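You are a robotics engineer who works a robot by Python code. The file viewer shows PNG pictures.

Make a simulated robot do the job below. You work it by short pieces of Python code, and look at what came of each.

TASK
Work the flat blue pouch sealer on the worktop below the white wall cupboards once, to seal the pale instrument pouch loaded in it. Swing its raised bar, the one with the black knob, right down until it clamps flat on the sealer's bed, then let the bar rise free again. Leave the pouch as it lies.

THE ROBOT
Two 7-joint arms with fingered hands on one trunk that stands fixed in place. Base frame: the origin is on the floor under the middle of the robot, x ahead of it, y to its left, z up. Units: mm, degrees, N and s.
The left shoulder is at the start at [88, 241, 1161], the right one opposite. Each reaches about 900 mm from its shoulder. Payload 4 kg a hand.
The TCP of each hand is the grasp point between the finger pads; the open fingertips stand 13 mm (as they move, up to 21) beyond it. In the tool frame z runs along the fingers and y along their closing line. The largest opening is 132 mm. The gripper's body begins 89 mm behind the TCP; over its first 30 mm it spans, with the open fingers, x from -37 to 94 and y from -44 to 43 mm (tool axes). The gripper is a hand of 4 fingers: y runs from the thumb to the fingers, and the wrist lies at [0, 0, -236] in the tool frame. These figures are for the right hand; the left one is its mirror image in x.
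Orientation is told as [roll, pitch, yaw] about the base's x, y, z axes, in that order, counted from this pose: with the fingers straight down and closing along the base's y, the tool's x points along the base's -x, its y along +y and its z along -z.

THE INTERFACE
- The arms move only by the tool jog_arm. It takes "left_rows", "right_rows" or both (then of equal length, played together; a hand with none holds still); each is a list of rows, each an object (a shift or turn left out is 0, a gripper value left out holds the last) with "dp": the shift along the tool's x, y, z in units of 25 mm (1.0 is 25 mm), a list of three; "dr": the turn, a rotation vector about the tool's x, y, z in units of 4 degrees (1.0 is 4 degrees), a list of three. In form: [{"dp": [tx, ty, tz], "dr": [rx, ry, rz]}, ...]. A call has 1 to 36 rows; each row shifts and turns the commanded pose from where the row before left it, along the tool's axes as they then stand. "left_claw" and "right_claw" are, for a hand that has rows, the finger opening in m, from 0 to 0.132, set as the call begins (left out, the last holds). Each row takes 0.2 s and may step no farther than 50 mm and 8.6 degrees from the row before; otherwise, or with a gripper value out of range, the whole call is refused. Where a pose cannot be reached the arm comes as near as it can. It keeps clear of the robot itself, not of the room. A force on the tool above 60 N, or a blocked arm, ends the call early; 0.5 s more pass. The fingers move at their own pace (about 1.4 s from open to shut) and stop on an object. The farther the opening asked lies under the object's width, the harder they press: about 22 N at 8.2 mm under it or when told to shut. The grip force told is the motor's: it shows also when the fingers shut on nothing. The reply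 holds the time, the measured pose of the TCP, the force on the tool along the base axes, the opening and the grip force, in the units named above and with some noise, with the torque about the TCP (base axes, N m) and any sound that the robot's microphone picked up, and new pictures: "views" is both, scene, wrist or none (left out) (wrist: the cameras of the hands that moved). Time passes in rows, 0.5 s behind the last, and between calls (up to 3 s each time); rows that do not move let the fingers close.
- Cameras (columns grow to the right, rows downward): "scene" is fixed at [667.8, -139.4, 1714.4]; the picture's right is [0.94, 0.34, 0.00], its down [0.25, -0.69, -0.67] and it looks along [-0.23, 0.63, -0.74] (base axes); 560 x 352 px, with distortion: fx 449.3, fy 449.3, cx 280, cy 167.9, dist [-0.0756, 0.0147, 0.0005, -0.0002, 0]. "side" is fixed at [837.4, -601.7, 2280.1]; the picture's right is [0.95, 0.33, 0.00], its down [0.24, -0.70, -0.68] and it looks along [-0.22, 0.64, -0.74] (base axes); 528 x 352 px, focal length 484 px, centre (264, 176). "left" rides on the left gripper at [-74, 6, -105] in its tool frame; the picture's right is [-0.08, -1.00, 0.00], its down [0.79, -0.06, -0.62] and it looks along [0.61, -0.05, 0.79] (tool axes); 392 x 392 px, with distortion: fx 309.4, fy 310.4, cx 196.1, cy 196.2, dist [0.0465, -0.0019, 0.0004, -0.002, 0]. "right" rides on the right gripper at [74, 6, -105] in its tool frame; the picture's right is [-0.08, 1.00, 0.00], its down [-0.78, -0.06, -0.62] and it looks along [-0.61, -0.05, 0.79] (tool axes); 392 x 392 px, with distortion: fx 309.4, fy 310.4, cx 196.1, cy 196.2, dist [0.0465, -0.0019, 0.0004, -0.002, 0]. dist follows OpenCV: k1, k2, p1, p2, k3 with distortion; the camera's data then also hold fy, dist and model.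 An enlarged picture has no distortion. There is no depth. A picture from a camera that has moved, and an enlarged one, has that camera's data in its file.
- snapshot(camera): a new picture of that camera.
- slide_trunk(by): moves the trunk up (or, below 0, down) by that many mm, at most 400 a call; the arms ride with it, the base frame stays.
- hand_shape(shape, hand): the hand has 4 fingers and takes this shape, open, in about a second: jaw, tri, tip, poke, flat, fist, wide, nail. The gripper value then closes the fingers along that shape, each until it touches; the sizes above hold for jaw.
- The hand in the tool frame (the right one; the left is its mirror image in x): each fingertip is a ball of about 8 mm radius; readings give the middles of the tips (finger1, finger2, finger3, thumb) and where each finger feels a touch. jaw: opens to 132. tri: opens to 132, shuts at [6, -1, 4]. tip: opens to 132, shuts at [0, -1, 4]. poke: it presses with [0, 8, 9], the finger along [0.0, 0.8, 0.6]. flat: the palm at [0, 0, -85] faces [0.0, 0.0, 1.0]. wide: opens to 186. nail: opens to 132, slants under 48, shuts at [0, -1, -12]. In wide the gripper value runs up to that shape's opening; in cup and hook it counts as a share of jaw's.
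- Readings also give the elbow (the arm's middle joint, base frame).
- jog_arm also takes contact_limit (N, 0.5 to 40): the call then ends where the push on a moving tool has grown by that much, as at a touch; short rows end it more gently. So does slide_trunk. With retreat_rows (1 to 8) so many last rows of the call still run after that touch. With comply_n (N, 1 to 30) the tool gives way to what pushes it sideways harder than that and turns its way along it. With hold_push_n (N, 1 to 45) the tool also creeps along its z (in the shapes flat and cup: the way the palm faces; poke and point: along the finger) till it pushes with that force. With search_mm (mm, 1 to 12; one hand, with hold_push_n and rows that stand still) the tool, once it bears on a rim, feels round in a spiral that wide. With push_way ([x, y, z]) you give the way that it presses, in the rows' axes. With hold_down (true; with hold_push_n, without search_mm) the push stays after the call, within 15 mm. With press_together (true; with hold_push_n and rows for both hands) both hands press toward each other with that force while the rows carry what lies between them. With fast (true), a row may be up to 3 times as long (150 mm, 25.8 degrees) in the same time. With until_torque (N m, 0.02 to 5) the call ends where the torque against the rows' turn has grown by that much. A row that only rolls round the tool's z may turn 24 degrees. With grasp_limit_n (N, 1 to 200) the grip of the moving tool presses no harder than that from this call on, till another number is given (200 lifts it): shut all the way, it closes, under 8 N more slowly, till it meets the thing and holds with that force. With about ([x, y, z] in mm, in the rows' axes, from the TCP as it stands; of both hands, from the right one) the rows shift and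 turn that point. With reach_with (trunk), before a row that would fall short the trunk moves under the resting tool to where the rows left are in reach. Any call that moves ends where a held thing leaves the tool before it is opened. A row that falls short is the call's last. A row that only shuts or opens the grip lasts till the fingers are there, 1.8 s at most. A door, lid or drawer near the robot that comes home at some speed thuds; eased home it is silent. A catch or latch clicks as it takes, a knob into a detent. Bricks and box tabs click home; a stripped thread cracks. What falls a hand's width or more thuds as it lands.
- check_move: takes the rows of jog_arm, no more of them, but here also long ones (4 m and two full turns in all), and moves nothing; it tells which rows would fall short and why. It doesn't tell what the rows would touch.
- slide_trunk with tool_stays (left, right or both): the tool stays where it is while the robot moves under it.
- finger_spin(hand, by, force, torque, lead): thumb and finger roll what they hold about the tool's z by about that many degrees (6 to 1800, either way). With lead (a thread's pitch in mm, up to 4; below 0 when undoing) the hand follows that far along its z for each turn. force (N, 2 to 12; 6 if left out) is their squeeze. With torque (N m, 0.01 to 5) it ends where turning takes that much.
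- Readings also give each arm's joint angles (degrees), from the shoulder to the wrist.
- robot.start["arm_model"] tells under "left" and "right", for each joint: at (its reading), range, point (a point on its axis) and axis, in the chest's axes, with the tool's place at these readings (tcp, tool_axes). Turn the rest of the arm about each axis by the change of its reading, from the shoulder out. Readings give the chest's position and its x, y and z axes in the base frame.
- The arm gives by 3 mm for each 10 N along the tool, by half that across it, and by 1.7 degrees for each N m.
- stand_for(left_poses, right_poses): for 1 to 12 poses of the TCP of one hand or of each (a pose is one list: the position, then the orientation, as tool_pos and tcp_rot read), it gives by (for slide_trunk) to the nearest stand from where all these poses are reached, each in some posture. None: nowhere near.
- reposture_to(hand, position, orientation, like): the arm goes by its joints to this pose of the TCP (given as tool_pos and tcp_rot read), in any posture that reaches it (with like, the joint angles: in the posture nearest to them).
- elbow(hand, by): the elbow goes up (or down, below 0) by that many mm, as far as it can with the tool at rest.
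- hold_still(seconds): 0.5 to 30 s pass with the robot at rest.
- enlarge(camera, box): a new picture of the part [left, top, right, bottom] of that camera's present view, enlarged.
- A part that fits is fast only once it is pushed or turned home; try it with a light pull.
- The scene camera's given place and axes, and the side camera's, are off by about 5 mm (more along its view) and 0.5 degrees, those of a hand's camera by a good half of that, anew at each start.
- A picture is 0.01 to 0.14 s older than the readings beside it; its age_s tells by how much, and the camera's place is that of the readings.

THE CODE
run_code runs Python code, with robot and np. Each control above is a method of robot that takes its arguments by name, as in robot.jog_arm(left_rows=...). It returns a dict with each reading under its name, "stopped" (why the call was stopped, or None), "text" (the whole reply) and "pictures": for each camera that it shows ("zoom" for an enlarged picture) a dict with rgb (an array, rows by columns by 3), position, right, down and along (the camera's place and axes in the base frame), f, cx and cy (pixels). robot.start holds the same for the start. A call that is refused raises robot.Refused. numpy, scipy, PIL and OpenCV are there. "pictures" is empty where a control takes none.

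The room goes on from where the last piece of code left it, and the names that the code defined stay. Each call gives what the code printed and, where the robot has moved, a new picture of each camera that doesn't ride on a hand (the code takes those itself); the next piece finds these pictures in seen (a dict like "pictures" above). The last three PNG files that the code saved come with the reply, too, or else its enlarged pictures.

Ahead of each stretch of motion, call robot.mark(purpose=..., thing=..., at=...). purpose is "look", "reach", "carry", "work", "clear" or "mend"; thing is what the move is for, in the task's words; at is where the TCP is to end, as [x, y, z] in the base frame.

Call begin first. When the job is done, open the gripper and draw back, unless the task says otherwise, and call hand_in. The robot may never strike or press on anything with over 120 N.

Request:
begin()

```text
The code runs in /workdir/runs/start0.
t: 0.0
left_tool_pos: [357.8, 494.9, 1280.2]
left_tcp_rot: [0.1, 0.0, 0.0]
left_wrist_force: [0.1, -0.2, -0.5]
left_torque: [-0.01, -0.03, -0.02]
left_width: 131.9
left_finger_force: 0.0
left_shape: jaw
left_fingertips: [[-22.7, 73.3, 5.0], [-0.6, 74.1, 4.9], [23.1, 73.4, 4.2], [-0.5, -76.0, 4.2]]
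left_joint angles: [169.6, -9.1, -66.1, 89.1, 20.9, -91.1, 25.8]
left_elbow: [213.0, 214.8, 1480.1]
right_tool_pos: [458.4, 28.8, 1227.0]
right_tcp_rot: [0.0, 0.0, 0.0]
right_wrist_force: [-0.2, 0.0, -0.6]
right_torque: [0.0, 0.0, 0.0]
right_width: 132.0
right_finger_force: 0.0
right_shape: jaw
right_fingertips: [[22.9, 74.0, 5.1], [0.5, 73.6, 4.3], [-23.1, 73.9, 4.9], [-0.3, -74.8, 3.0]]
right_joint angles: [164.9, -2.2, 49.1, 78.7, -16.4, -84.1, -41.2]
right_elbow: [241.9, -205.1, 1465.1]
trunk travel left (down, up): [-175.0, 176.0]
chest position: [69.0, 0.4, 1164.1]
chest axes: [[0.9891, 0.0004, -0.1472], [-0.0004, 1.0, 0.0], [0.1472, 0.0001, 0.9891]]
at 0 s; pictures: scene, side
```

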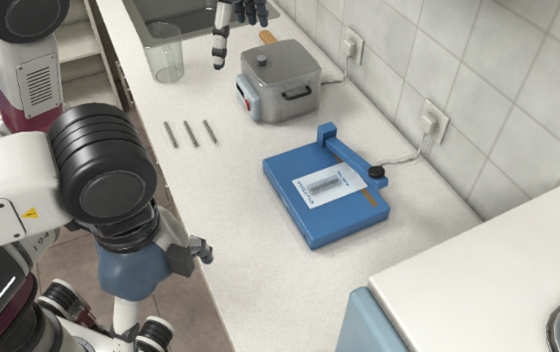

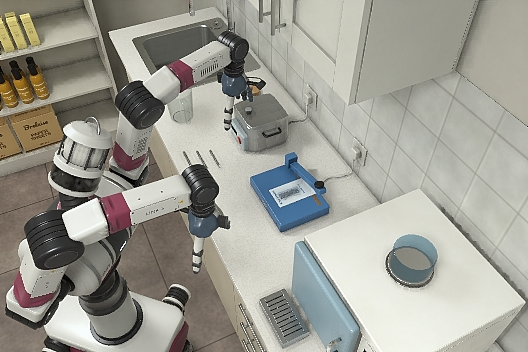

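```python
import numpy as np
from PIL import Image
r1=robot.enlarge(camera="scene", box=[250,110,410,260])
r2=robot.enlarge(camera="side", box=[240,140,350,245])
for k,r in (('a',r1),('b',r2)):
    p=r['pictures']['zoom']
    print({kk:(v if kk!='rgb' else v.shape) for kk,v in p.items()})
    Image.fromarray(p['rgb']).save(k+'.png')
print(robot.start.keys())
print(robot.start['arm_model'])
```

```text
{'position': array([ 667.8, -139.4, 1714.4]), 'right': array([0.94  , 0.3413, 0.    ]), 'down': array([ 0.252 , -0.6941, -0.6743]), 'along': array([-0.2301,  0.6338, -0.7384]), 'f': 1039.3, 'cx': 162.9, 'cy': 134.9, 'age_s': 0.03, 'rgb': (350, 560, 3)}
{'position': array([ 837.4, -601.7, 2280.1]), 'right': array([0.9451, 0.3267, 0.    ]), 'down': array([ 0.2408, -0.6966, -0.6758]), 'along': array([-0.2208,  0.6388, -0.7371]), 'f': 1621.1, 'cx': 160.1, 'cy': 120.7, 'age_s': 0.024, 'rgb': (352, 528, 3)}
dict_keys(['stopped', 'text', 't', 'left_tool_pos', 'left_tcp_rot', 'left_wrist_force', 'left_torque', 'left_width', 'left_finger_force', 'left_shape', 'left_fingertips', 'left_joint angles', 'left_elbow', 'right_tool_pos', 'right_tcp_rot', 'right_wrist_force', 'right_torque', 'right_width', 'right_finger_force', 'right_shape', 'right_fingertips', 'right_joint angles', 'right_elbow', 'trunk travel left (down, up)', 'chest position', 'chest axes', 'pictures', 'arm_model'])
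{'left': {'at': [169.6, -9.08, -66.09, 89.15, 20.87, -91.08, 25.79], 'range': [[-66.0, 170.0], [-23.0, 147.0], [-147.0, 147.0], [2.0, 144.0], [-164.0, 164.0], [-115.0, 115.0], [-172.0, 172.0]], 'point': [[20.0, 170.2, 0.0], [20.0, 241.2, 0.0], [38.4, 224.9, 100.0], [94.1, 214.5, 335.4], [142.7, 300.5, 373.4], [234.7, 494.5, 391.3], [242.8, 494.5, 336.9]], 'axis': [[0.0, -1.0, 0.0], [-0.9836, 0.0, 0.1806], [-0.1783, 0.1579, -0.9712], [-0.8876, 0.4002, 0.228], [-0.4272, -0.9003, -0.0832], [0.8907, -0.4349, 0.1325], [-0.1475, -0.0006, 0.9891]], 'slides': [False, False, False, False, False, False, False], 'tcp': [269.6, 494.6, 157.5], 'tool_axes': [[-0.9891, -0.0001, -0.1475], [-0.0002, 1.0, 0.0006], [0.1475, 0.0006, -0.9891]]}, 'right': {'at': [164.86, -2.16, 49.11, 78.67, -16.36, -84.1, -41.24], 'range': [[-66.0, 170.0], [-23.0, 147.0], [-147.0, 147.0], [2.0, 144.0], [-164.0, 164.0], [-115.0, 115.0], [-172.0, 172.0]], 'point': [[20.0, -170.2, 0.0], [20.0, -241.2, 0.0], [46.9, -237.3, 99.3], [128.6, -205.3, 325.0], [199.9, -132.8, 354.5], [342.8, 28.3, 353.4], [350.9, 28.3, 299.0]], 'axis': [[0.0, -1.0, 0.0], [0.9653, 0.0, -0.2611], [0.2609, 0.0376, 0.9646], [-0.7362, 0.6541, 0.1736], [0.6635, 0.7482, -0.0051], [0.7439, -0.659, 0.1107], [0.1472, 0.0, -0.9891]], 'slides': [False, False, False, False, False, False, False], 'tcp': [377.6, 28.3, 119.6], 'tool_axes': [[-0.9891, -0.0003, -0.1472], [-0.0003, 1.0, 0.0], [0.1472, 0.0, -0.9891]]}}
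at 0 s; pictures: a.png, b.png
```

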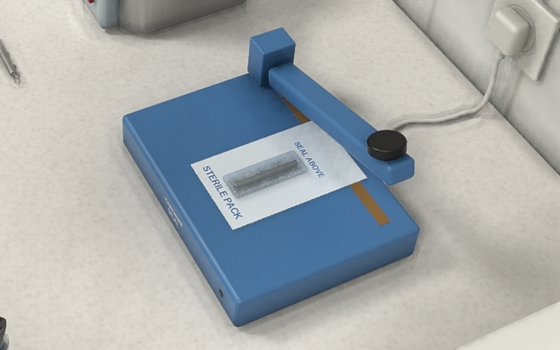

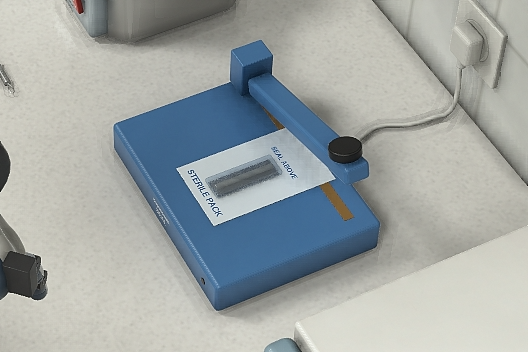

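```python
P={}
P['a']=r1['pictures']['zoom'];P['b']=r2['pictures']['zoom']
for c in ('left','right'):
    r=robot.snapshot(camera=c)
    p=r['pictures'][c];P[c]=p
    print({kk:(v if kk!='rgb' else v.shape) for kk,v in p.items()})
    Image.fromarray(p['rgb']).resize((784,784),Image.LANCZOS).save(c+'.png')
```

```text
{'position': array([ 431.4,  500.6, 1385.7]), 'right': array([ 0.079 , -0.9969, -0.0011]), 'down': array([-0.7852, -0.0629,  0.616 ]), 'along': array([-0.6141, -0.0478, -0.7878]), 'f': 309.4, 'cx': 196.1, 'cy': 196.2, 'fy': 310.4, 'dist': array([ 0.0465, -0.0019,  0.0004, -0.002 ,  0.    ]), 'model': 'radial', 'age_s': 0.036, 'rgb': (392, 392, 3)}
{'position': array([ 385.4,   34.1, 1332.4]), 'right': array([ 7.650e-02,  9.971e-01, -9.000e-04]), 'down': array([ 0.7851, -0.0597,  0.6165]), 'along': array([ 0.6147, -0.0479, -0.7873]), 'f': 309.4, 'cx': 196.1, 'cy': 196.2, 'fy': 310.4, 'dist': array([ 0.0465, -0.0019,  0.0004, -0.002 ,  0.    ]), 'model': 'radial', 'age_s': 0.046, 'rgb': (392, 392, 3)}
at 0 s; pictures: left.png, right.png
```

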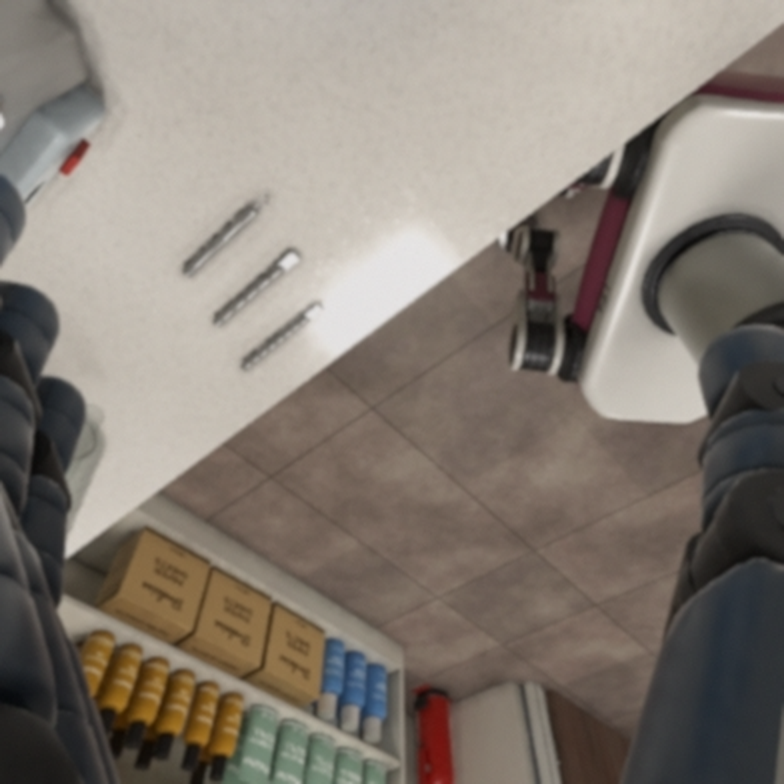

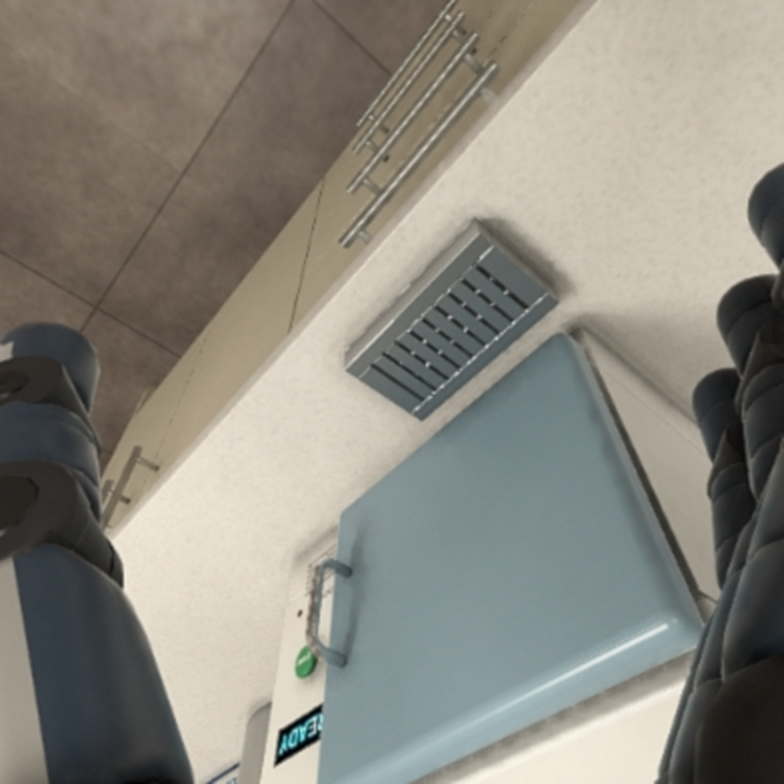

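```python
import cv2
def ray(p,u,v):
    x=(u-p['cx'])/p['f'];y=(v-p['cy'])/p.get('fy',p['f'])
    if 'dist' in p and p['dist'] is not None:
        K=np.array([[p['f'],0,p['cx']],[0,p.get('fy',p['f']),p['cy']],[0,0,1]])
        x,y=cv2.undistortPoints(np.array([[[u,v]]],float),K,np.array(p['dist'],float)).ravel()
    d=np.array(p['right'])*x+np.array(p['down'])*y+np.array(p['along'])
    return np.array(p['position'],float),d/np.linalg.norm(d)
def tri(*obs):
    A=np.zeros((3,3));b=np.zeros(3);rs=[ray(*o) for o in obs]
    for o,d in rs:
        M=np.eye(3)-np.outer(d,d);A+=M;b+=M@o
    X=np.linalg.solve(A,b)
    return X.round(1),[round(float(np.linalg.norm(np.cross(X-o,d))),1) for o,d in rs]
def onz(p,u,v,z):
    o,d=ray(p,u,v);return (o+d*(z-o[2])/d[2]).round(1)
def proj(p,X):
    d=np.array(X,float)-p['position'];c=np.array([d@p['right'],d@p['down'],d@p['along']])
    K=np.array([[p['f'],0,p['cx']],[0,p.get('fy',p['f']),p['cy']],[0,0,1]])
    dist=np.array(p['dist'],float) if 'dist' in p else np.zeros(5)
    return cv2.projectPoints(c.reshape(1,1,3),np.zeros(3),np.zeros(3),K,dist)[0].ravel()
def zoom(cam,box,name,s=2):
    p=robot.enlarge(camera=cam,box=box)['pictures']['zoom'];P[name]=p
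    im=Image.fromarray(p['rgb']);im.resize((im.width*s,im.height*s),Image.LANCZOS).save(name+'.png');print(name,im.size)
    return p
zoom('scene',[145,100,245,165],'c')
zoom('side',[240,275,340,352],'d')
zoom('left',[75,85,180,190],'e')
```

```text
c (560, 350)
d (528, 352)
e (392, 392)
at 0 s; pictures: c.png, d.png, e.png
```

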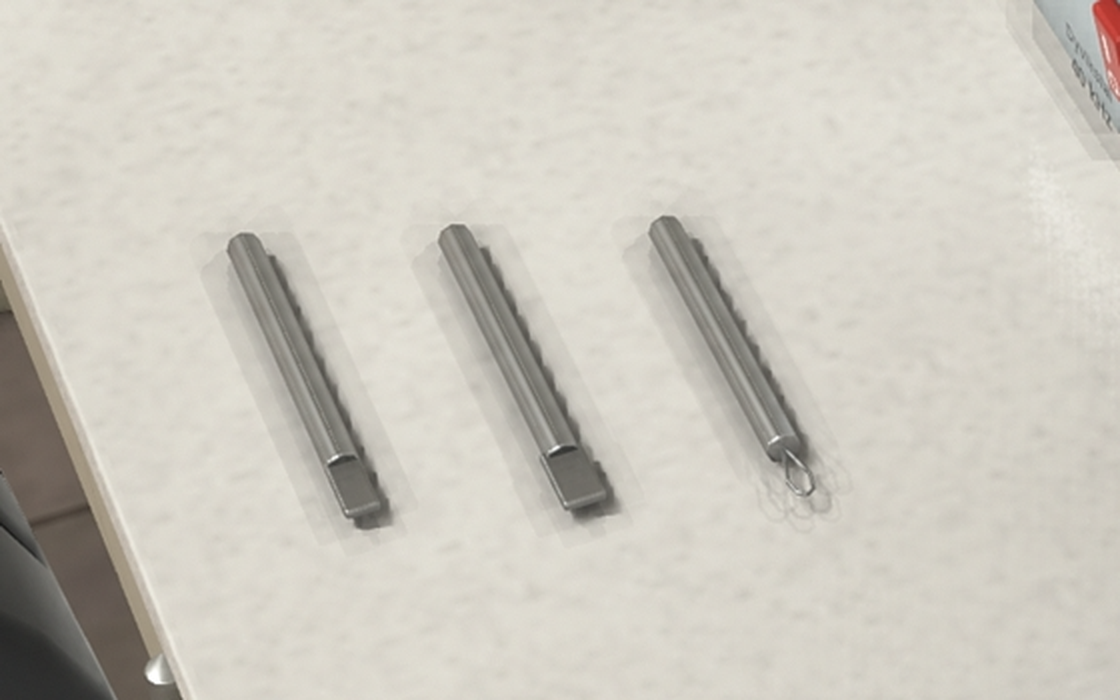

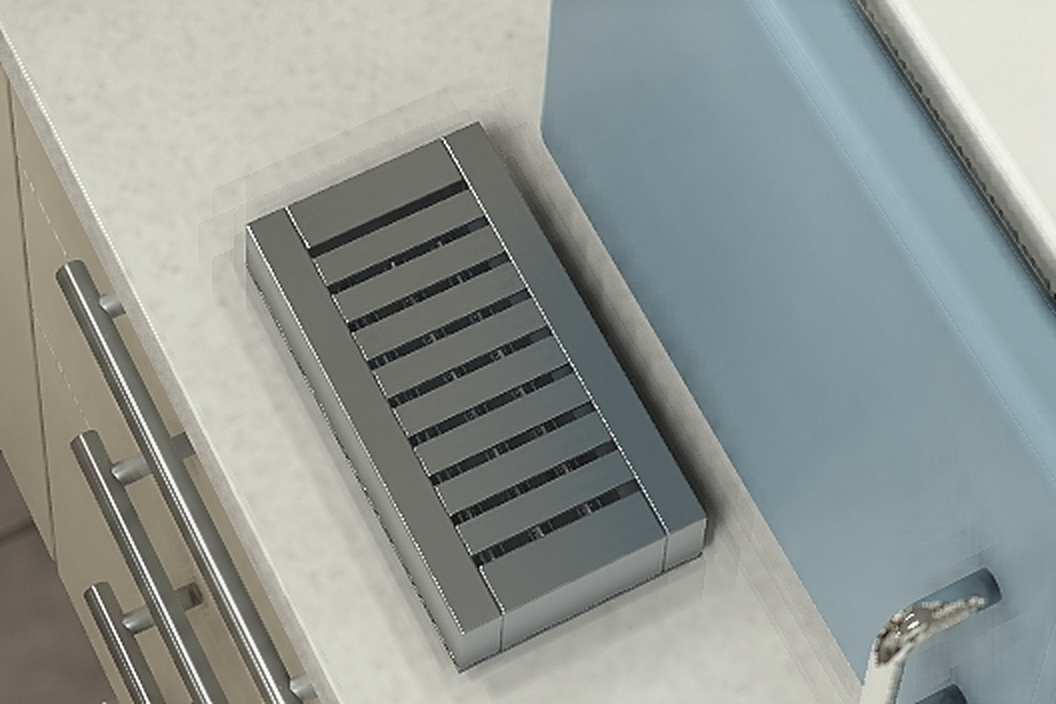

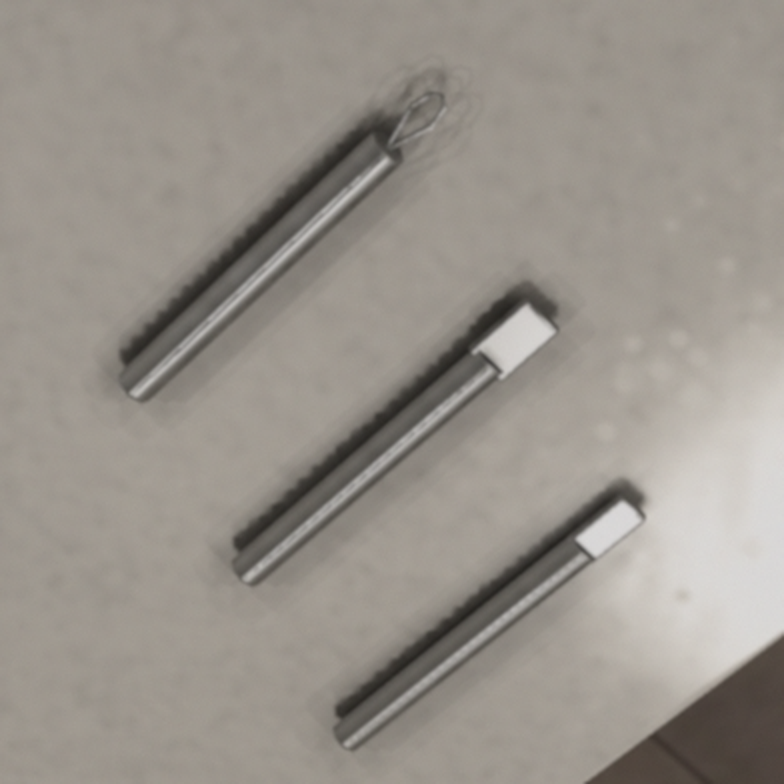

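```python
h=lambda n,u,v:(P[n],(u-0.5)/2,(v-0.5)/2)
print('tools')
print(tri(h('c',573,478),h('e',517,340)))
print(tri(h('c',355,488),h('e',610,528)))
print(tri(h('c',808,493),h('e',440,95)))
print(tri(h('c',662,228),h('e',133,390)))
print(tri(h('c',453,236),h('e',245,573)))
print(tri(h('c',243,245),h('e',345,738)))
print('tray')
print(tri(h('d',247,226),h('right',478,226)))
print(tri(h('d',478,122),h('right',557,298)))
print(tri(h('d',705,517),h('right',419,419)))
print(tri(h('d',464,636),h('right',346,369)))
zoom('scene',[300,115,400,225],'f')
zoom('side',[272,146,340,216],'g')
zoom('scene',[255,140,400,258],'h')
```

```text
tools
(array([178.4, 571.3, 889.8]), [2.9, 2.9])
(array([129.7, 549.8, 889.7]), [2.7, 2.7])
(array([235.1, 586.3, 890.2]), [3.3, 3.3])
(array([157.1, 662.4, 888.3]), [3.2, 3.2])
(array([107.9, 641.1, 888. ]), [3.2, 3.2])
(array([ 58.2, 620. , 887.4]), [3.0, 3.0])
tray
(array([578.6,  87.3, 897.8]), [6.1, 6.1])
(array([642.7, 150.7, 898.1]), [5.9, 5.9])
(array([755.9,  34.5, 904.1]), [6.0, 6.0])
(array([694.1, -26.8, 903.9]), [3.9, 3.9])
f (560, 350)
g (528, 352)
h (560, 350)
at 0 s; pictures: f.png, g.png, h.png
```

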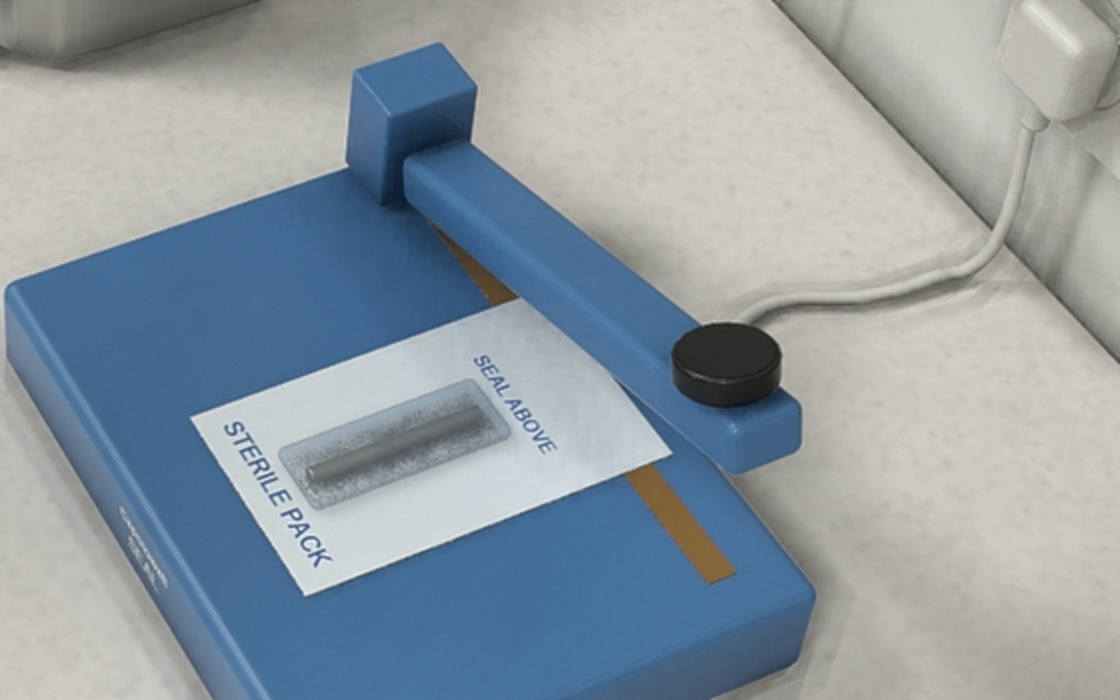

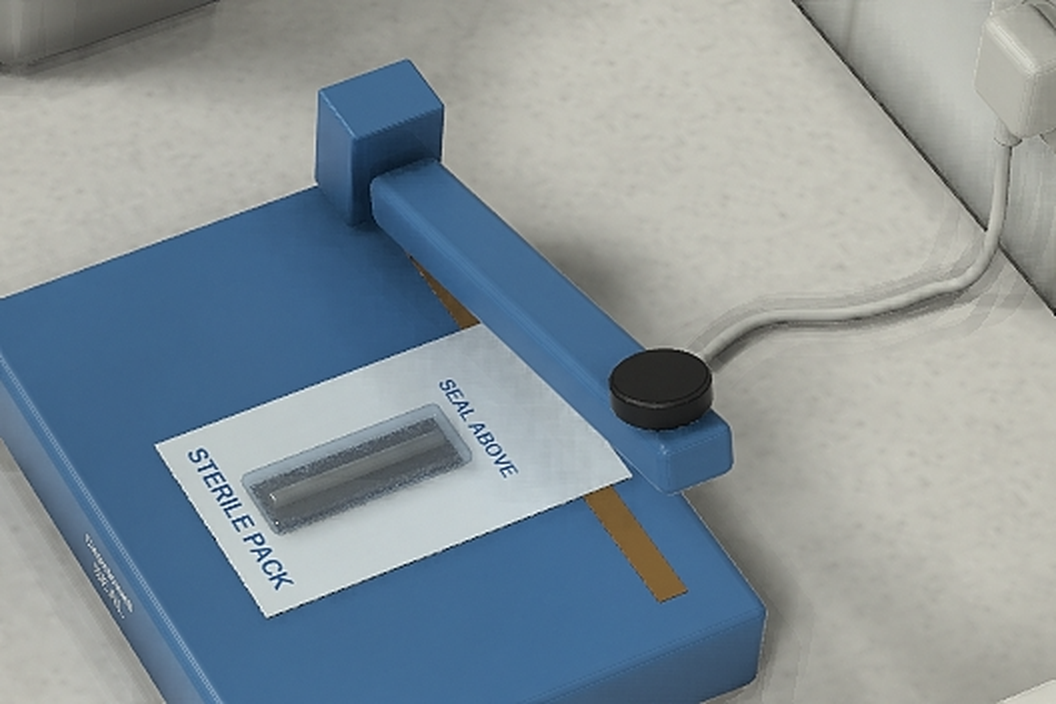

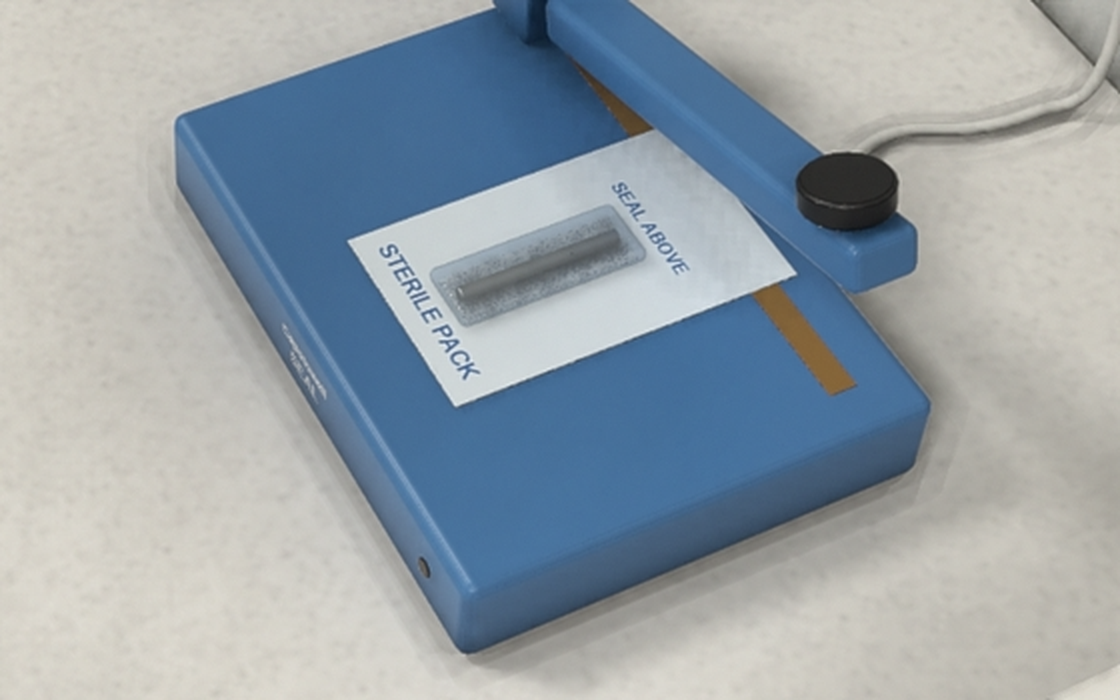

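```python
z0=882
print('bottom corners')
B1=onz(*h('h',466,655),z0);B2=onz(*h('h',914,470),z0);B3=onz(*h('h',177,187),z0)
print(B1,B2,B3)
for z in (915,920,925,930):
    print(z,onz(*h('h',468,596),z),onz(*h('h',932,402),z),onz(*h('h',175,118),z))
print('tri')
print('pouch',tri(h('f',190,417),h('g',155,444)),tri(h('f',305,596),h('g',268,617)),tri(h('f',672,454),h('g',631,477)))
print('strip',tri(h('f',708,584),h('g',661,601)),tri(h('f',737,574),h('g',688,591)))
print('knob',tri(h('f',727,350),h('g',660,375)))
print('post',tri(h('f',353,70),h('g',318,92)),tri(h('f',441,42),h('g',409,59)),tri(h('f',477,83),h('g',444,105)),tri(h('f',388,113),h('g',353,138)))
for z in (920,925):
  print('strip on z',onz(*h('f',722,579),z),onz(*h('f',640,468),z),onz(*h('f',503,301),z), 'post base',onz(*h('f',385,206),z))
  print('strip on z',onz(*h('g',674,596),z),onz(*h('g',596,491),z),onz(*h('g',470,326),z), 'post base',onz(*h('g',352,226),z))
```

```text
bottom corners
[555.3 371.3 882. ] [693.3 509.3 882. ] [372.5 548.9 882. ]
915 [553.3 374.6 915. ] [692.7 517.3 915. ] [369.3 557.3 915. ]
920 [554.  371.4 920. ] [692.6 513.2 920. ] [371.2 552.9 920. ]
925 [554.7 368.2 925. ] [692.4 509.1 925. ] [373.  548.6 925. ]
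930 [555.4 365.  930. ] [692.2 505.  930. ] [374.9 544.2 930. ]
tri
pouch (array([ 131.2, 1547.9, -336.2]), [0.0, 0.0]) (array([495.9, 577.6, 752.4]), [3.4, 3.4]) (array([626.9, 638.3, 826.6]), [0.8, 0.8])
strip (array([654.5, 577.3, 829.4]), [0.7, 0.7]) (array([664.2, 578.1, 838.8]), [0.5, 0.5])
knob (array([640.9, 590.1, 944.2]), [1.4, 1.4])
post (array([471. , 698.3, 935.2]), [5.2, 5.2]) (array([496. , 743.8, 919.3]), [4.8, 4.8]) (array([515.8, 727.7, 915.8]), [4.8, 4.8]) (array([487.4, 695.4, 918.5]), [5.1, 5.1])
strip on z [660. 507. 920.] [621.6 546.9 920. ] [553.6 610.7 920. ] post base [496.6 644.8 920. ]
strip on z [669.7 508.3 920. ] [630.3 547.  920. ] [563.9 610.4 920. ] post base [506.4 645.6 920. ]
strip on z [660.1 502.9 925. ] [621.9 542.6 925. ] [554.3 606.  925. ] post base [497.7 639.8 925. ]
strip on z [670.4 504.2 925. ] [631.  542.8 925. ] [564.9 606.  925. ] post base [507.6 641.  925. ]
at 0 s; pictures: none, as the robot has not moved
```

```python
zb=924
def onplane(p,u,v,X0,n):
    o,d=ray(p,u,v);return (o+d*((X0-o)@n)/(d@n)).round(1)
for n_,s1,s2,pts in (('f',(722,579),(503,301),dict(knob=(727,350),endtop=(768,416),endbot=(770,462),root=(437,150),posttop=(414,77))),('g',(674,596),(470,326),dict(knob=(660,375),endtop=(700,438),endbot=(702,482),root=(405,170),posttop=(381,98)))):
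    a=onz(*h(n_,*s1),zb);b=onz(*h(n_,*s2),zb);u=(a-b)/np.linalg.norm(a-b);n=np.array([-u[1],u[0],0])
    print(n_,a,b,u,np.degrees(np.arctan2(u[1],u[0])))
    for k,v in pts.items():
        X=onplane(*h(n_,*v),a,n);print(' ',k,X,((X-a)@u).round(1))
zoom('side',[170,0,400,235],'i')
zoom('scene',[355,150,400,195],'j')
```

```text
f [660.1 503.7 924. ] [554.2 606.9 924. ] [ 0.71617758 -0.6979181   0.        ] -44.26021038833354
  knob [ 643.   520.3 1019.6] -23.8
  endtop [ 661.3  502.5 1012.9] 1.7
  endbot [665.7 498.3 996.1] 7.8
  root [514.6 645.5 955.9] -203.2
  posttop [499.6 660.1 976.5] -224.1
g [670.2 505.1 924. ] [564.7 606.9 924. ] [ 0.71961298 -0.69437537  0.        ] -43.97746320878758
  knob [ 652.4  522.3 1018.3] -24.8
  endtop [ 672.   503.3 1013. ] 2.5
  endbot [675.3 500.2 994.3] 7.1
  root [526.4 643.9 959.4] -199.9
  posttop [511.7 658.  979.7] -220.2
i (528, 352)
j (560, 350)
at 0 s; pictures: i.png, j.png
```

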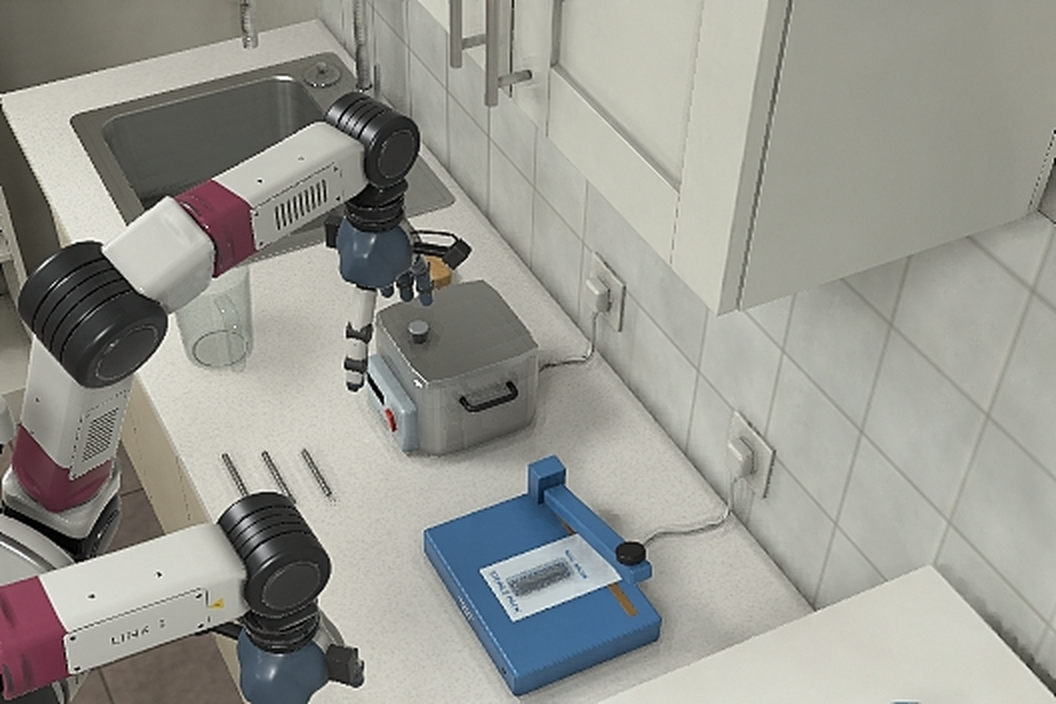

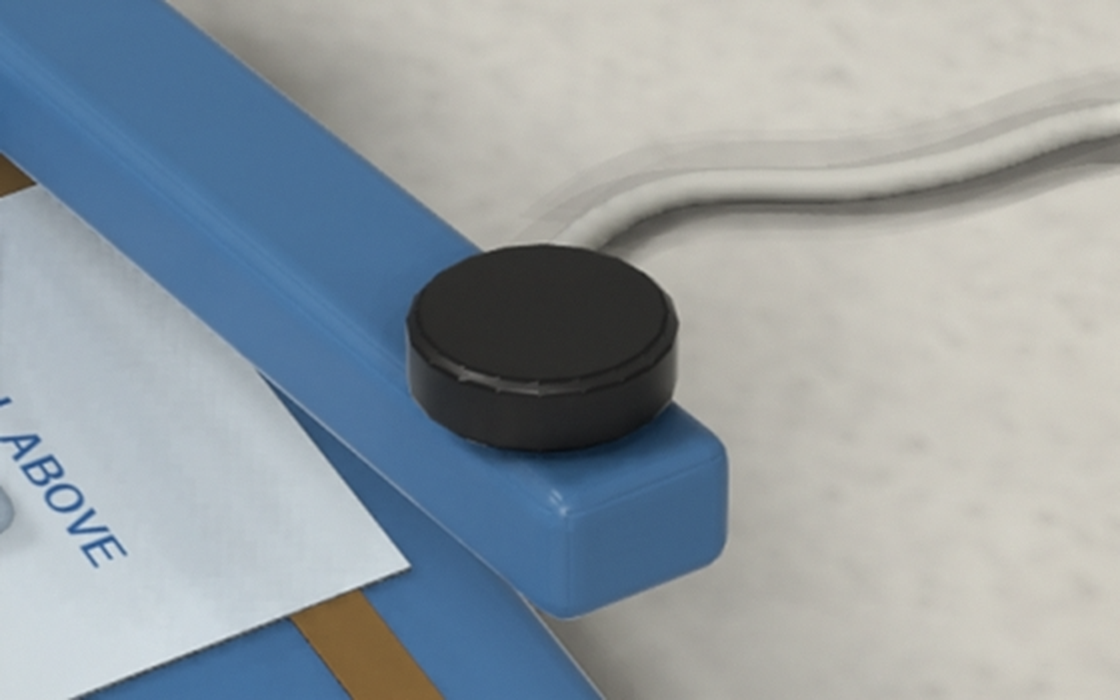

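```python
W1=onz(*h('i',813,608),z0);W2=onz(*h('i',590,345),z0);W3=onz(*h('i',455,195),z0)
print(W1,W2,W3)
uw=(W1-W3)/np.linalg.norm(W1-W3);nw=np.array([-uw[1],uw[0],0]);print(uw,nw)
K0=np.array([647,521,1019.])
print('knob to wall',(W1-K0)@nw)
C=onplane(*h('i',1040,213),W1,nw);print('cupboard back corner',C,(C-K0)@uw)
F=onz(*h('i',720,315),C[2]);print('front corner',F,(F-K0)@uw,(F-K0)@nw)
F2=onz(*h('i',548,170),C[2]);print('front',F2,(F2-K0)@uw,(F2-K0)@nw)
for uv in ((492,105),(457,68)):
    X=onplane(*h('i',*uv),F-35*nw,nw);print('handle',X,(X-K0)@uw)
# autoclave top corner
print('autoclave',tri((robot.start['pictures']['scene'],370,277),(robot.start['pictures']['side'],305,236)))
zoom('side',[320,0,528,140],'k')
Image.fromarray(robot.start['pictures']['side']['rgb']).resize((1584,1056),Image.LANCZOS).save('s.png')
```

```text
[872.2 623.1 882. ] [ 472.9 1017.   882. ] [ 157.5 1311.9  882. ]
[ 0.72003304 -0.69393978  0.        ] [0.69393978 0.72003304 0.        ]
knob to wall 229.79061193066542
cupboard back corner [ 963.2  535.4 1550.3] 217.68171539854467
front corner [ 734.3  311.9 1550.3] 207.96169245121303 -89.97796659642346
front [ 547.6  459.8 1550.3] -29.102170004741556 -113.04363626942967
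handle [ 478.6  509.7 1572.5] -113.41204494885753
handle [ 428.   558.5 1573.3] -183.70997814370878
autoclave (array([ 682.5,  201.7, 1139.9]), [2.2, 2.2])
k (528, 352)
at 0 s; pictures: k.png, s.png
```

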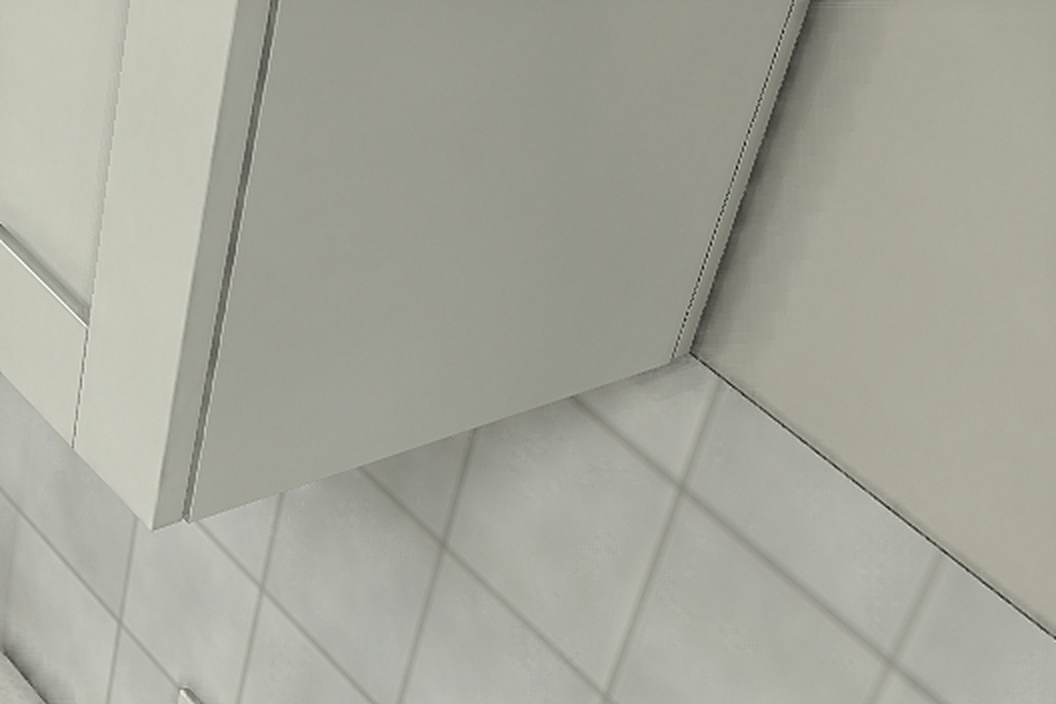

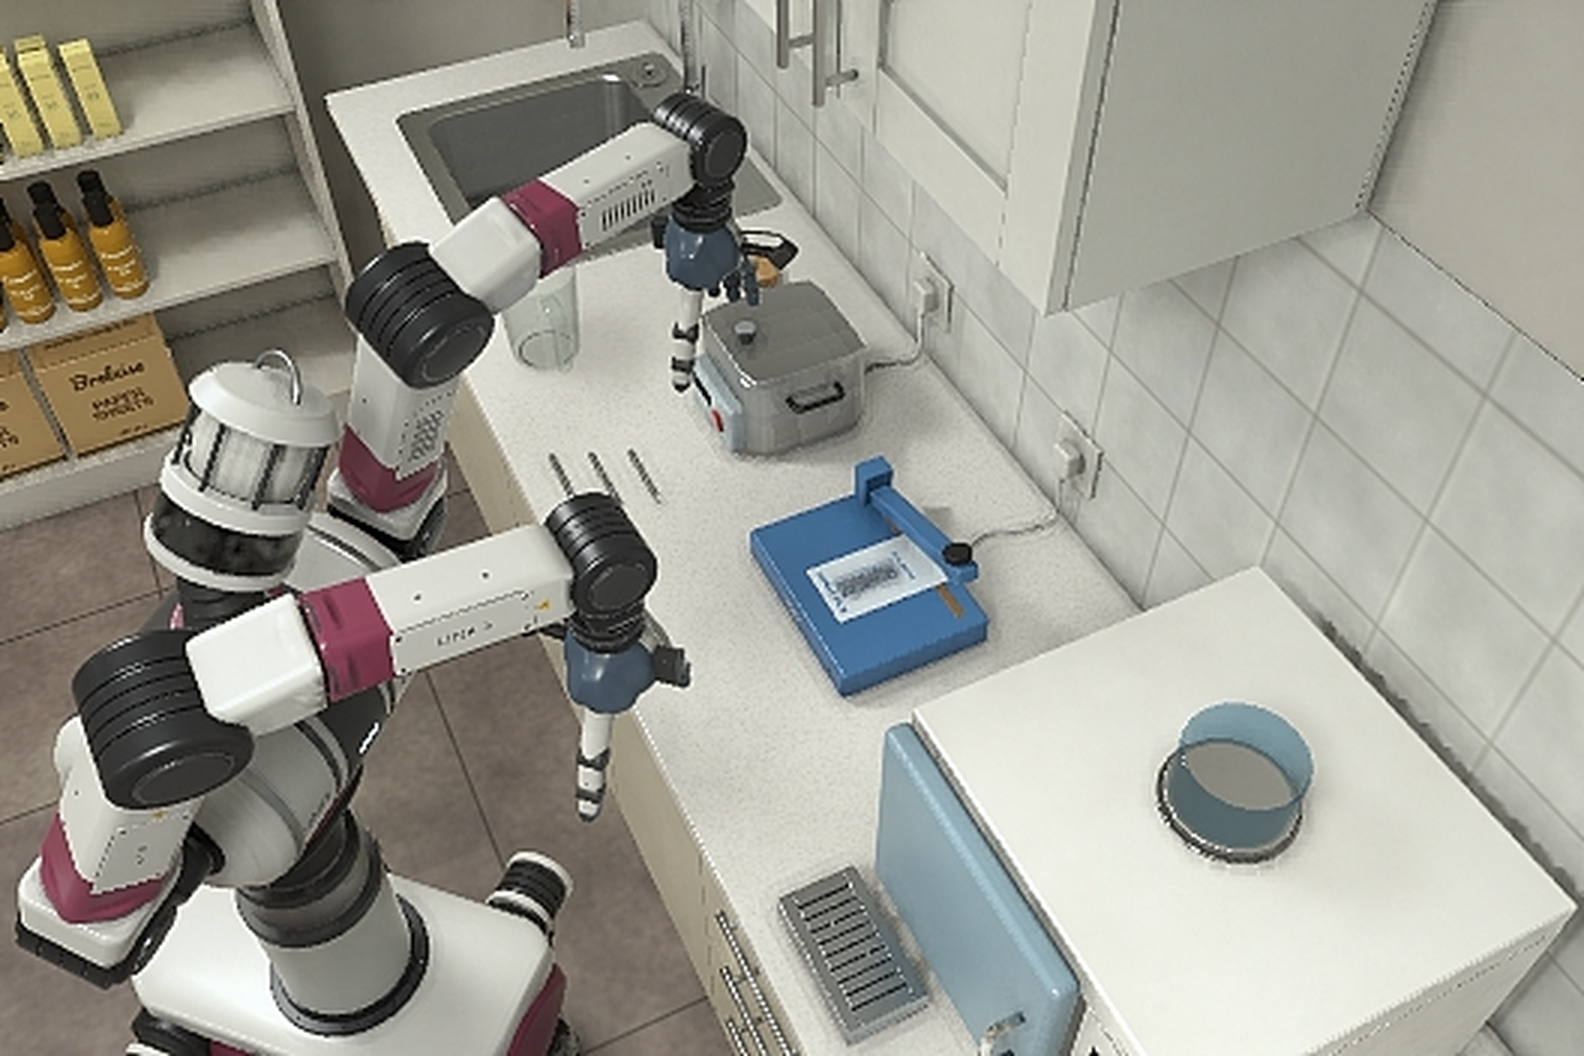

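```python
from scipy.spatial.transform import Rotation as Rot, Slerp
R0=np.diag([-1.,1,-1])
def Rm(rpy): return Rot.from_euler('xyz',rpy,degrees=True).as_matrix()@R0
def rows_from(p,R,poses):
    out=[]
    for q,Q in poses:
        out.append({'dp':(R.T@(np.array(q)-p)/25).tolist(),'dr':(Rot.from_matrix(R.T@Q).as_rotvec(degrees=True)/4).tolist()})
        p,R=np.array(q,float),Q
    return out
def bez(pts,t):
    pts=[np.array(a,float) for a in pts]
    while len(pts)>1: pts=[a*(1-t)+b*t for a,b in zip(pts[:-1],pts[1:])]
    return pts[0]
def curve(pts,Ra,Rb,n):
    ts=np.linspace(0,1,400);c=np.array([bez(pts,t) for t in ts]);L=np.r_[0,np.cumsum(np.linalg.norm(np.diff(c,axis=0),axis=1))]
    sl=Slerp([0,1],Rot.from_matrix([Ra,Rb]));out=[]
    for i in range(1,n+1):
        x=i/n;s=0.3*x+0.7*(3*x*x-2*x**3);s=min(s,1)
        out.append((bez(pts,np.interp(s*L[-1],L,ts)),sl(s).as_matrix()))
    return out
p0=np.array(robot.start['left_tool_pos']);Ra=Rm(robot.start['left_tcp_rot'])
Rb=Rm([0,0,46]);hover=np.array([645,520,1072.])
path=curve([p0,[365,496,1130],[520,510,1110],hover],Ra,Rb,16)
for q,_ in path: print(q.round(), round((q-K0)@nw))
rows=rows_from(p0,Ra,path)
print(robot.check_move(left_rows=rows_from(p0,Ra,path+[([647,521,1030],Rb),([653,515,1000],Rb),([657,511,960],Rb)]))['text'])
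```

```text
[ 359.  495. 1270.] -219
[ 361.  495. 1254.] -217
[ 366.  496. 1234.] -214
[ 375.  497. 1212.] -207
[ 389.  498. 1188.] -196
[ 409.  500. 1166.] -180
[ 434.  502. 1147.] -161
[ 463.  505. 1131.] -140
[ 492.  507. 1118.] -117
[ 522.  510. 1108.] -95
[ 550.  512. 1099.] -73
[ 577.  514. 1091.] -53
[ 600.  516. 1085.] -36
[ 620.  518. 1079.] -21
[ 635.  519. 1075.] -9
[ 645.  520. 1072.] -2
every row is in reach
left fingertips at the last pose, as now bent (base frame): [[620.0, 578.0, 955.0], [604.0, 562.0, 955.0], [588.0, 545.0, 955.0], [712.0, 458.0, 956.0]]
at 0 s; pictures: scene, side
```

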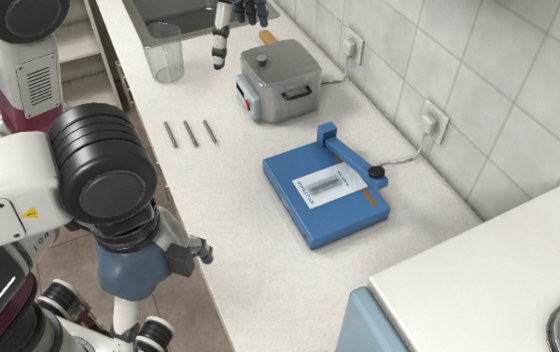

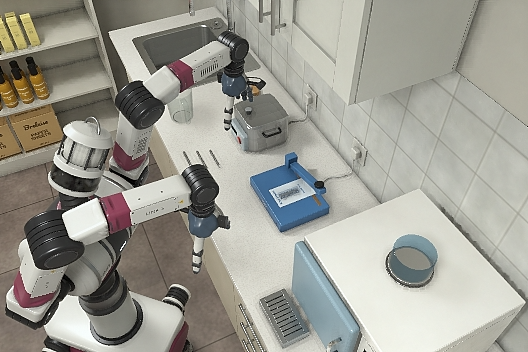

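```python
robot.mark(purpose="reach",thing="black knob of the sealer's bar",at=hover.tolist())
r=robot.jog_arm(left_rows=rows,left_claw=0.0,views="wrist")
print(r['text'])
P['w']=r['pictures']['left']
Image.fromarray(P['w']['rgb']).resize((784,784),Image.LANCZOS).save('w.png')
zoom('scene',[300,90,420,225],'m')
print(proj(P['w'],K0)*2)
```

```text
t: 3.8
left_tool_pos: [646.0, 519.9, 1070.7]
left_tcp_rot: [0.3, 0.1, 45.9]
left_wrist_force: [0.0, 0.5, -0.1]
left_torque: [-0.01, -0.01, -0.01]
left_width: 41.5
left_finger_force: 0.1
left_shape: jaw
left_fingertips: [[-22.7, 25.0, 5.4], [0.2, 24.5, 4.7], [23.7, 25.4, 6.2], [-0.7, -34.8, 4.3]]
left_joint angles: [121.2, 8.8, -64.9, 39.3, 53.6, -91.2, 92.7]
left_elbow: [398.7, 322.1, 1282.6]
right_tool_pos: [458.4, 28.7, 1227.1]
right_tcp_rot: [0.0, 0.0, 0.0]
right_wrist_force: [0.7, 0.3, -0.3]
right_torque: [0.0, -0.01, -0.01]
right_width: 132.0
right_finger_force: 0.0
right_shape: jaw
right_fingertips: [[22.9, 74.0, 5.1], [0.5, 73.6, 4.3], [-23.1, 73.9, 4.9], [-0.3, -74.8, 3.0]]
right_joint angles: [164.2, -2.3, 48.9, 78.8, -16.4, -83.7, -41.4]
right_elbow: [244.1, -203.9, 1470.8]
left joints allow a turn about the tool's z of: [280.0, -80.0]
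trunk travel left (down, up): [-175.0, 176.0]
chest position: [65.9, -0.3, 1167.4]
chest axes: [[0.9901, 0.0, -0.1404], [0.0, 1.0, 0.0001], [0.1404, -0.0001, 0.9901]]
m (560, 350)
[396.68993272 243.01484679]
at 4 s; pictures: scene, side, w.png, m.png
```

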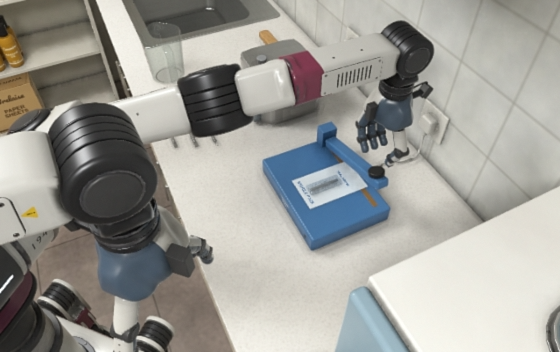

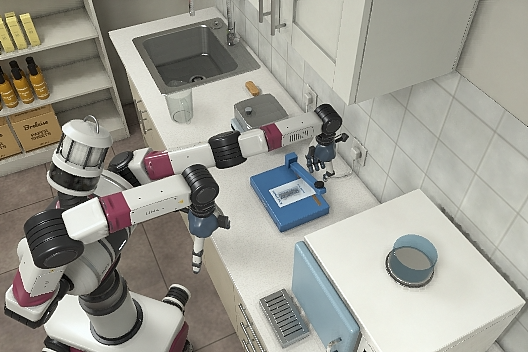

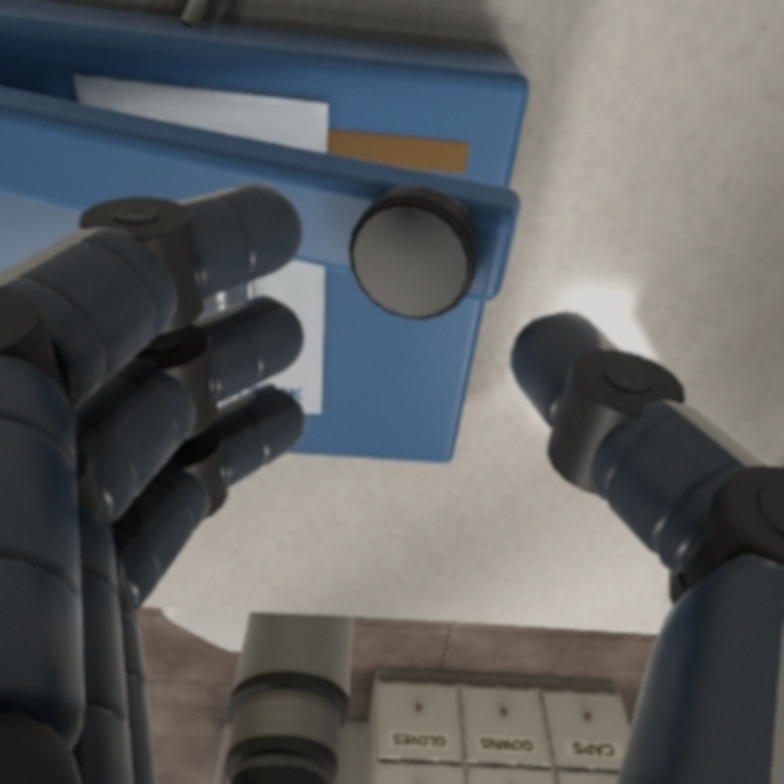

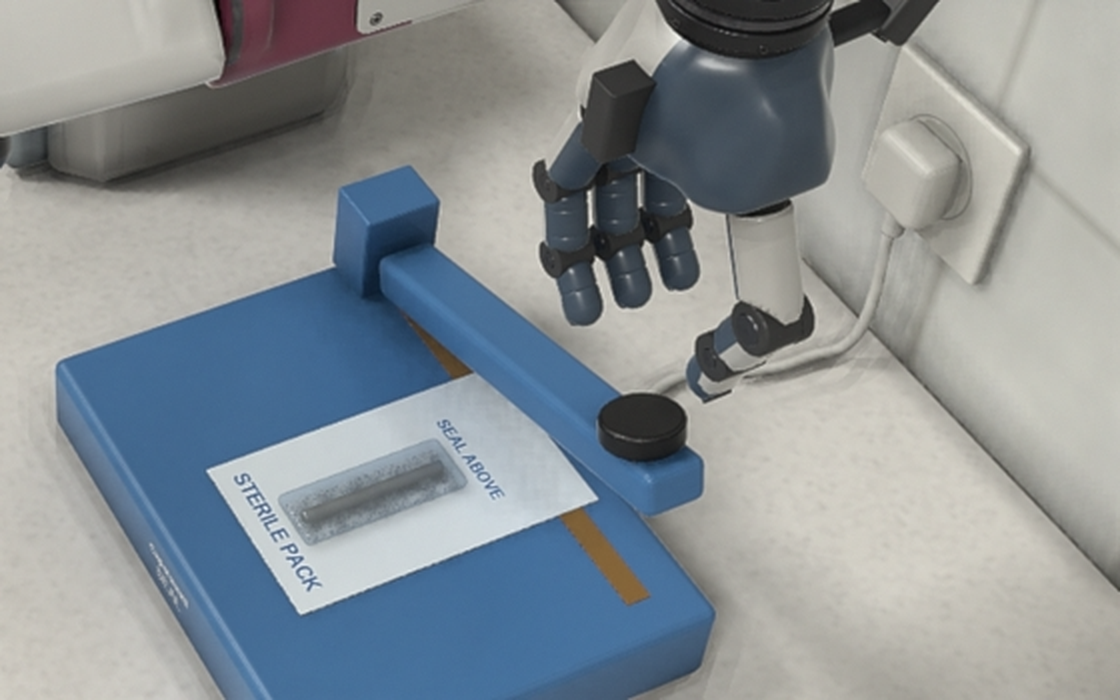

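```python
print('knob',tri(h('f',727,350),h('w',413,259)),tri(h('g',660,375),h('w',413,259)))
print('strip',tri(h('f',737,574),h('w',469,143)),tri(h('g',688,591),h('w',469,143)))
print('strip2',tri(h('f',708,584),h('w',467,172)),tri(h('g',661,601),h('w',467,172)))
print('pouch',tri(h('f',672,454),h('w',328,102)),tri(h('g',631,477),h('w',328,102)))
print('pouch',tri(h('f',305,596),h('w',321,414)),tri(h('g',268,617),h('w',321,414)))
r2=robot.snapshot(camera='left');print(r2['text'])
P['w2']=r2['pictures']['left']
Image.fromarray(P['w2']['rgb']).resize((784,784),Image.LANCZOS).save('w2.png')
```

```text
knob (array([ 645.8,  516.4, 1022.7]), [2.7, 2.7]) (array([ 651.3,  517. , 1024.9]), [2.1, 2.1])
strip (array([666.4, 503.2, 929.2]), [1.9, 1.9]) (array([671.8, 503.7, 930.7]), [3.3, 3.3])
strip2 (array([658.7, 494.9, 929.6]), [2.7, 2.7]) (array([664.5, 495.5, 931.5]), [2.8, 2.8])
pouch (array([633.9, 548.5, 929.2]), [2.5, 2.5]) (array([639.7, 548.3, 931.9]), [2.6, 2.6])
pouch (array([528. , 441.5, 929.7]), [1.9, 1.9]) (array([535.2, 442.9, 933. ]), [2.6, 2.6])
taken
at 5 s; pictures: w2.png
```

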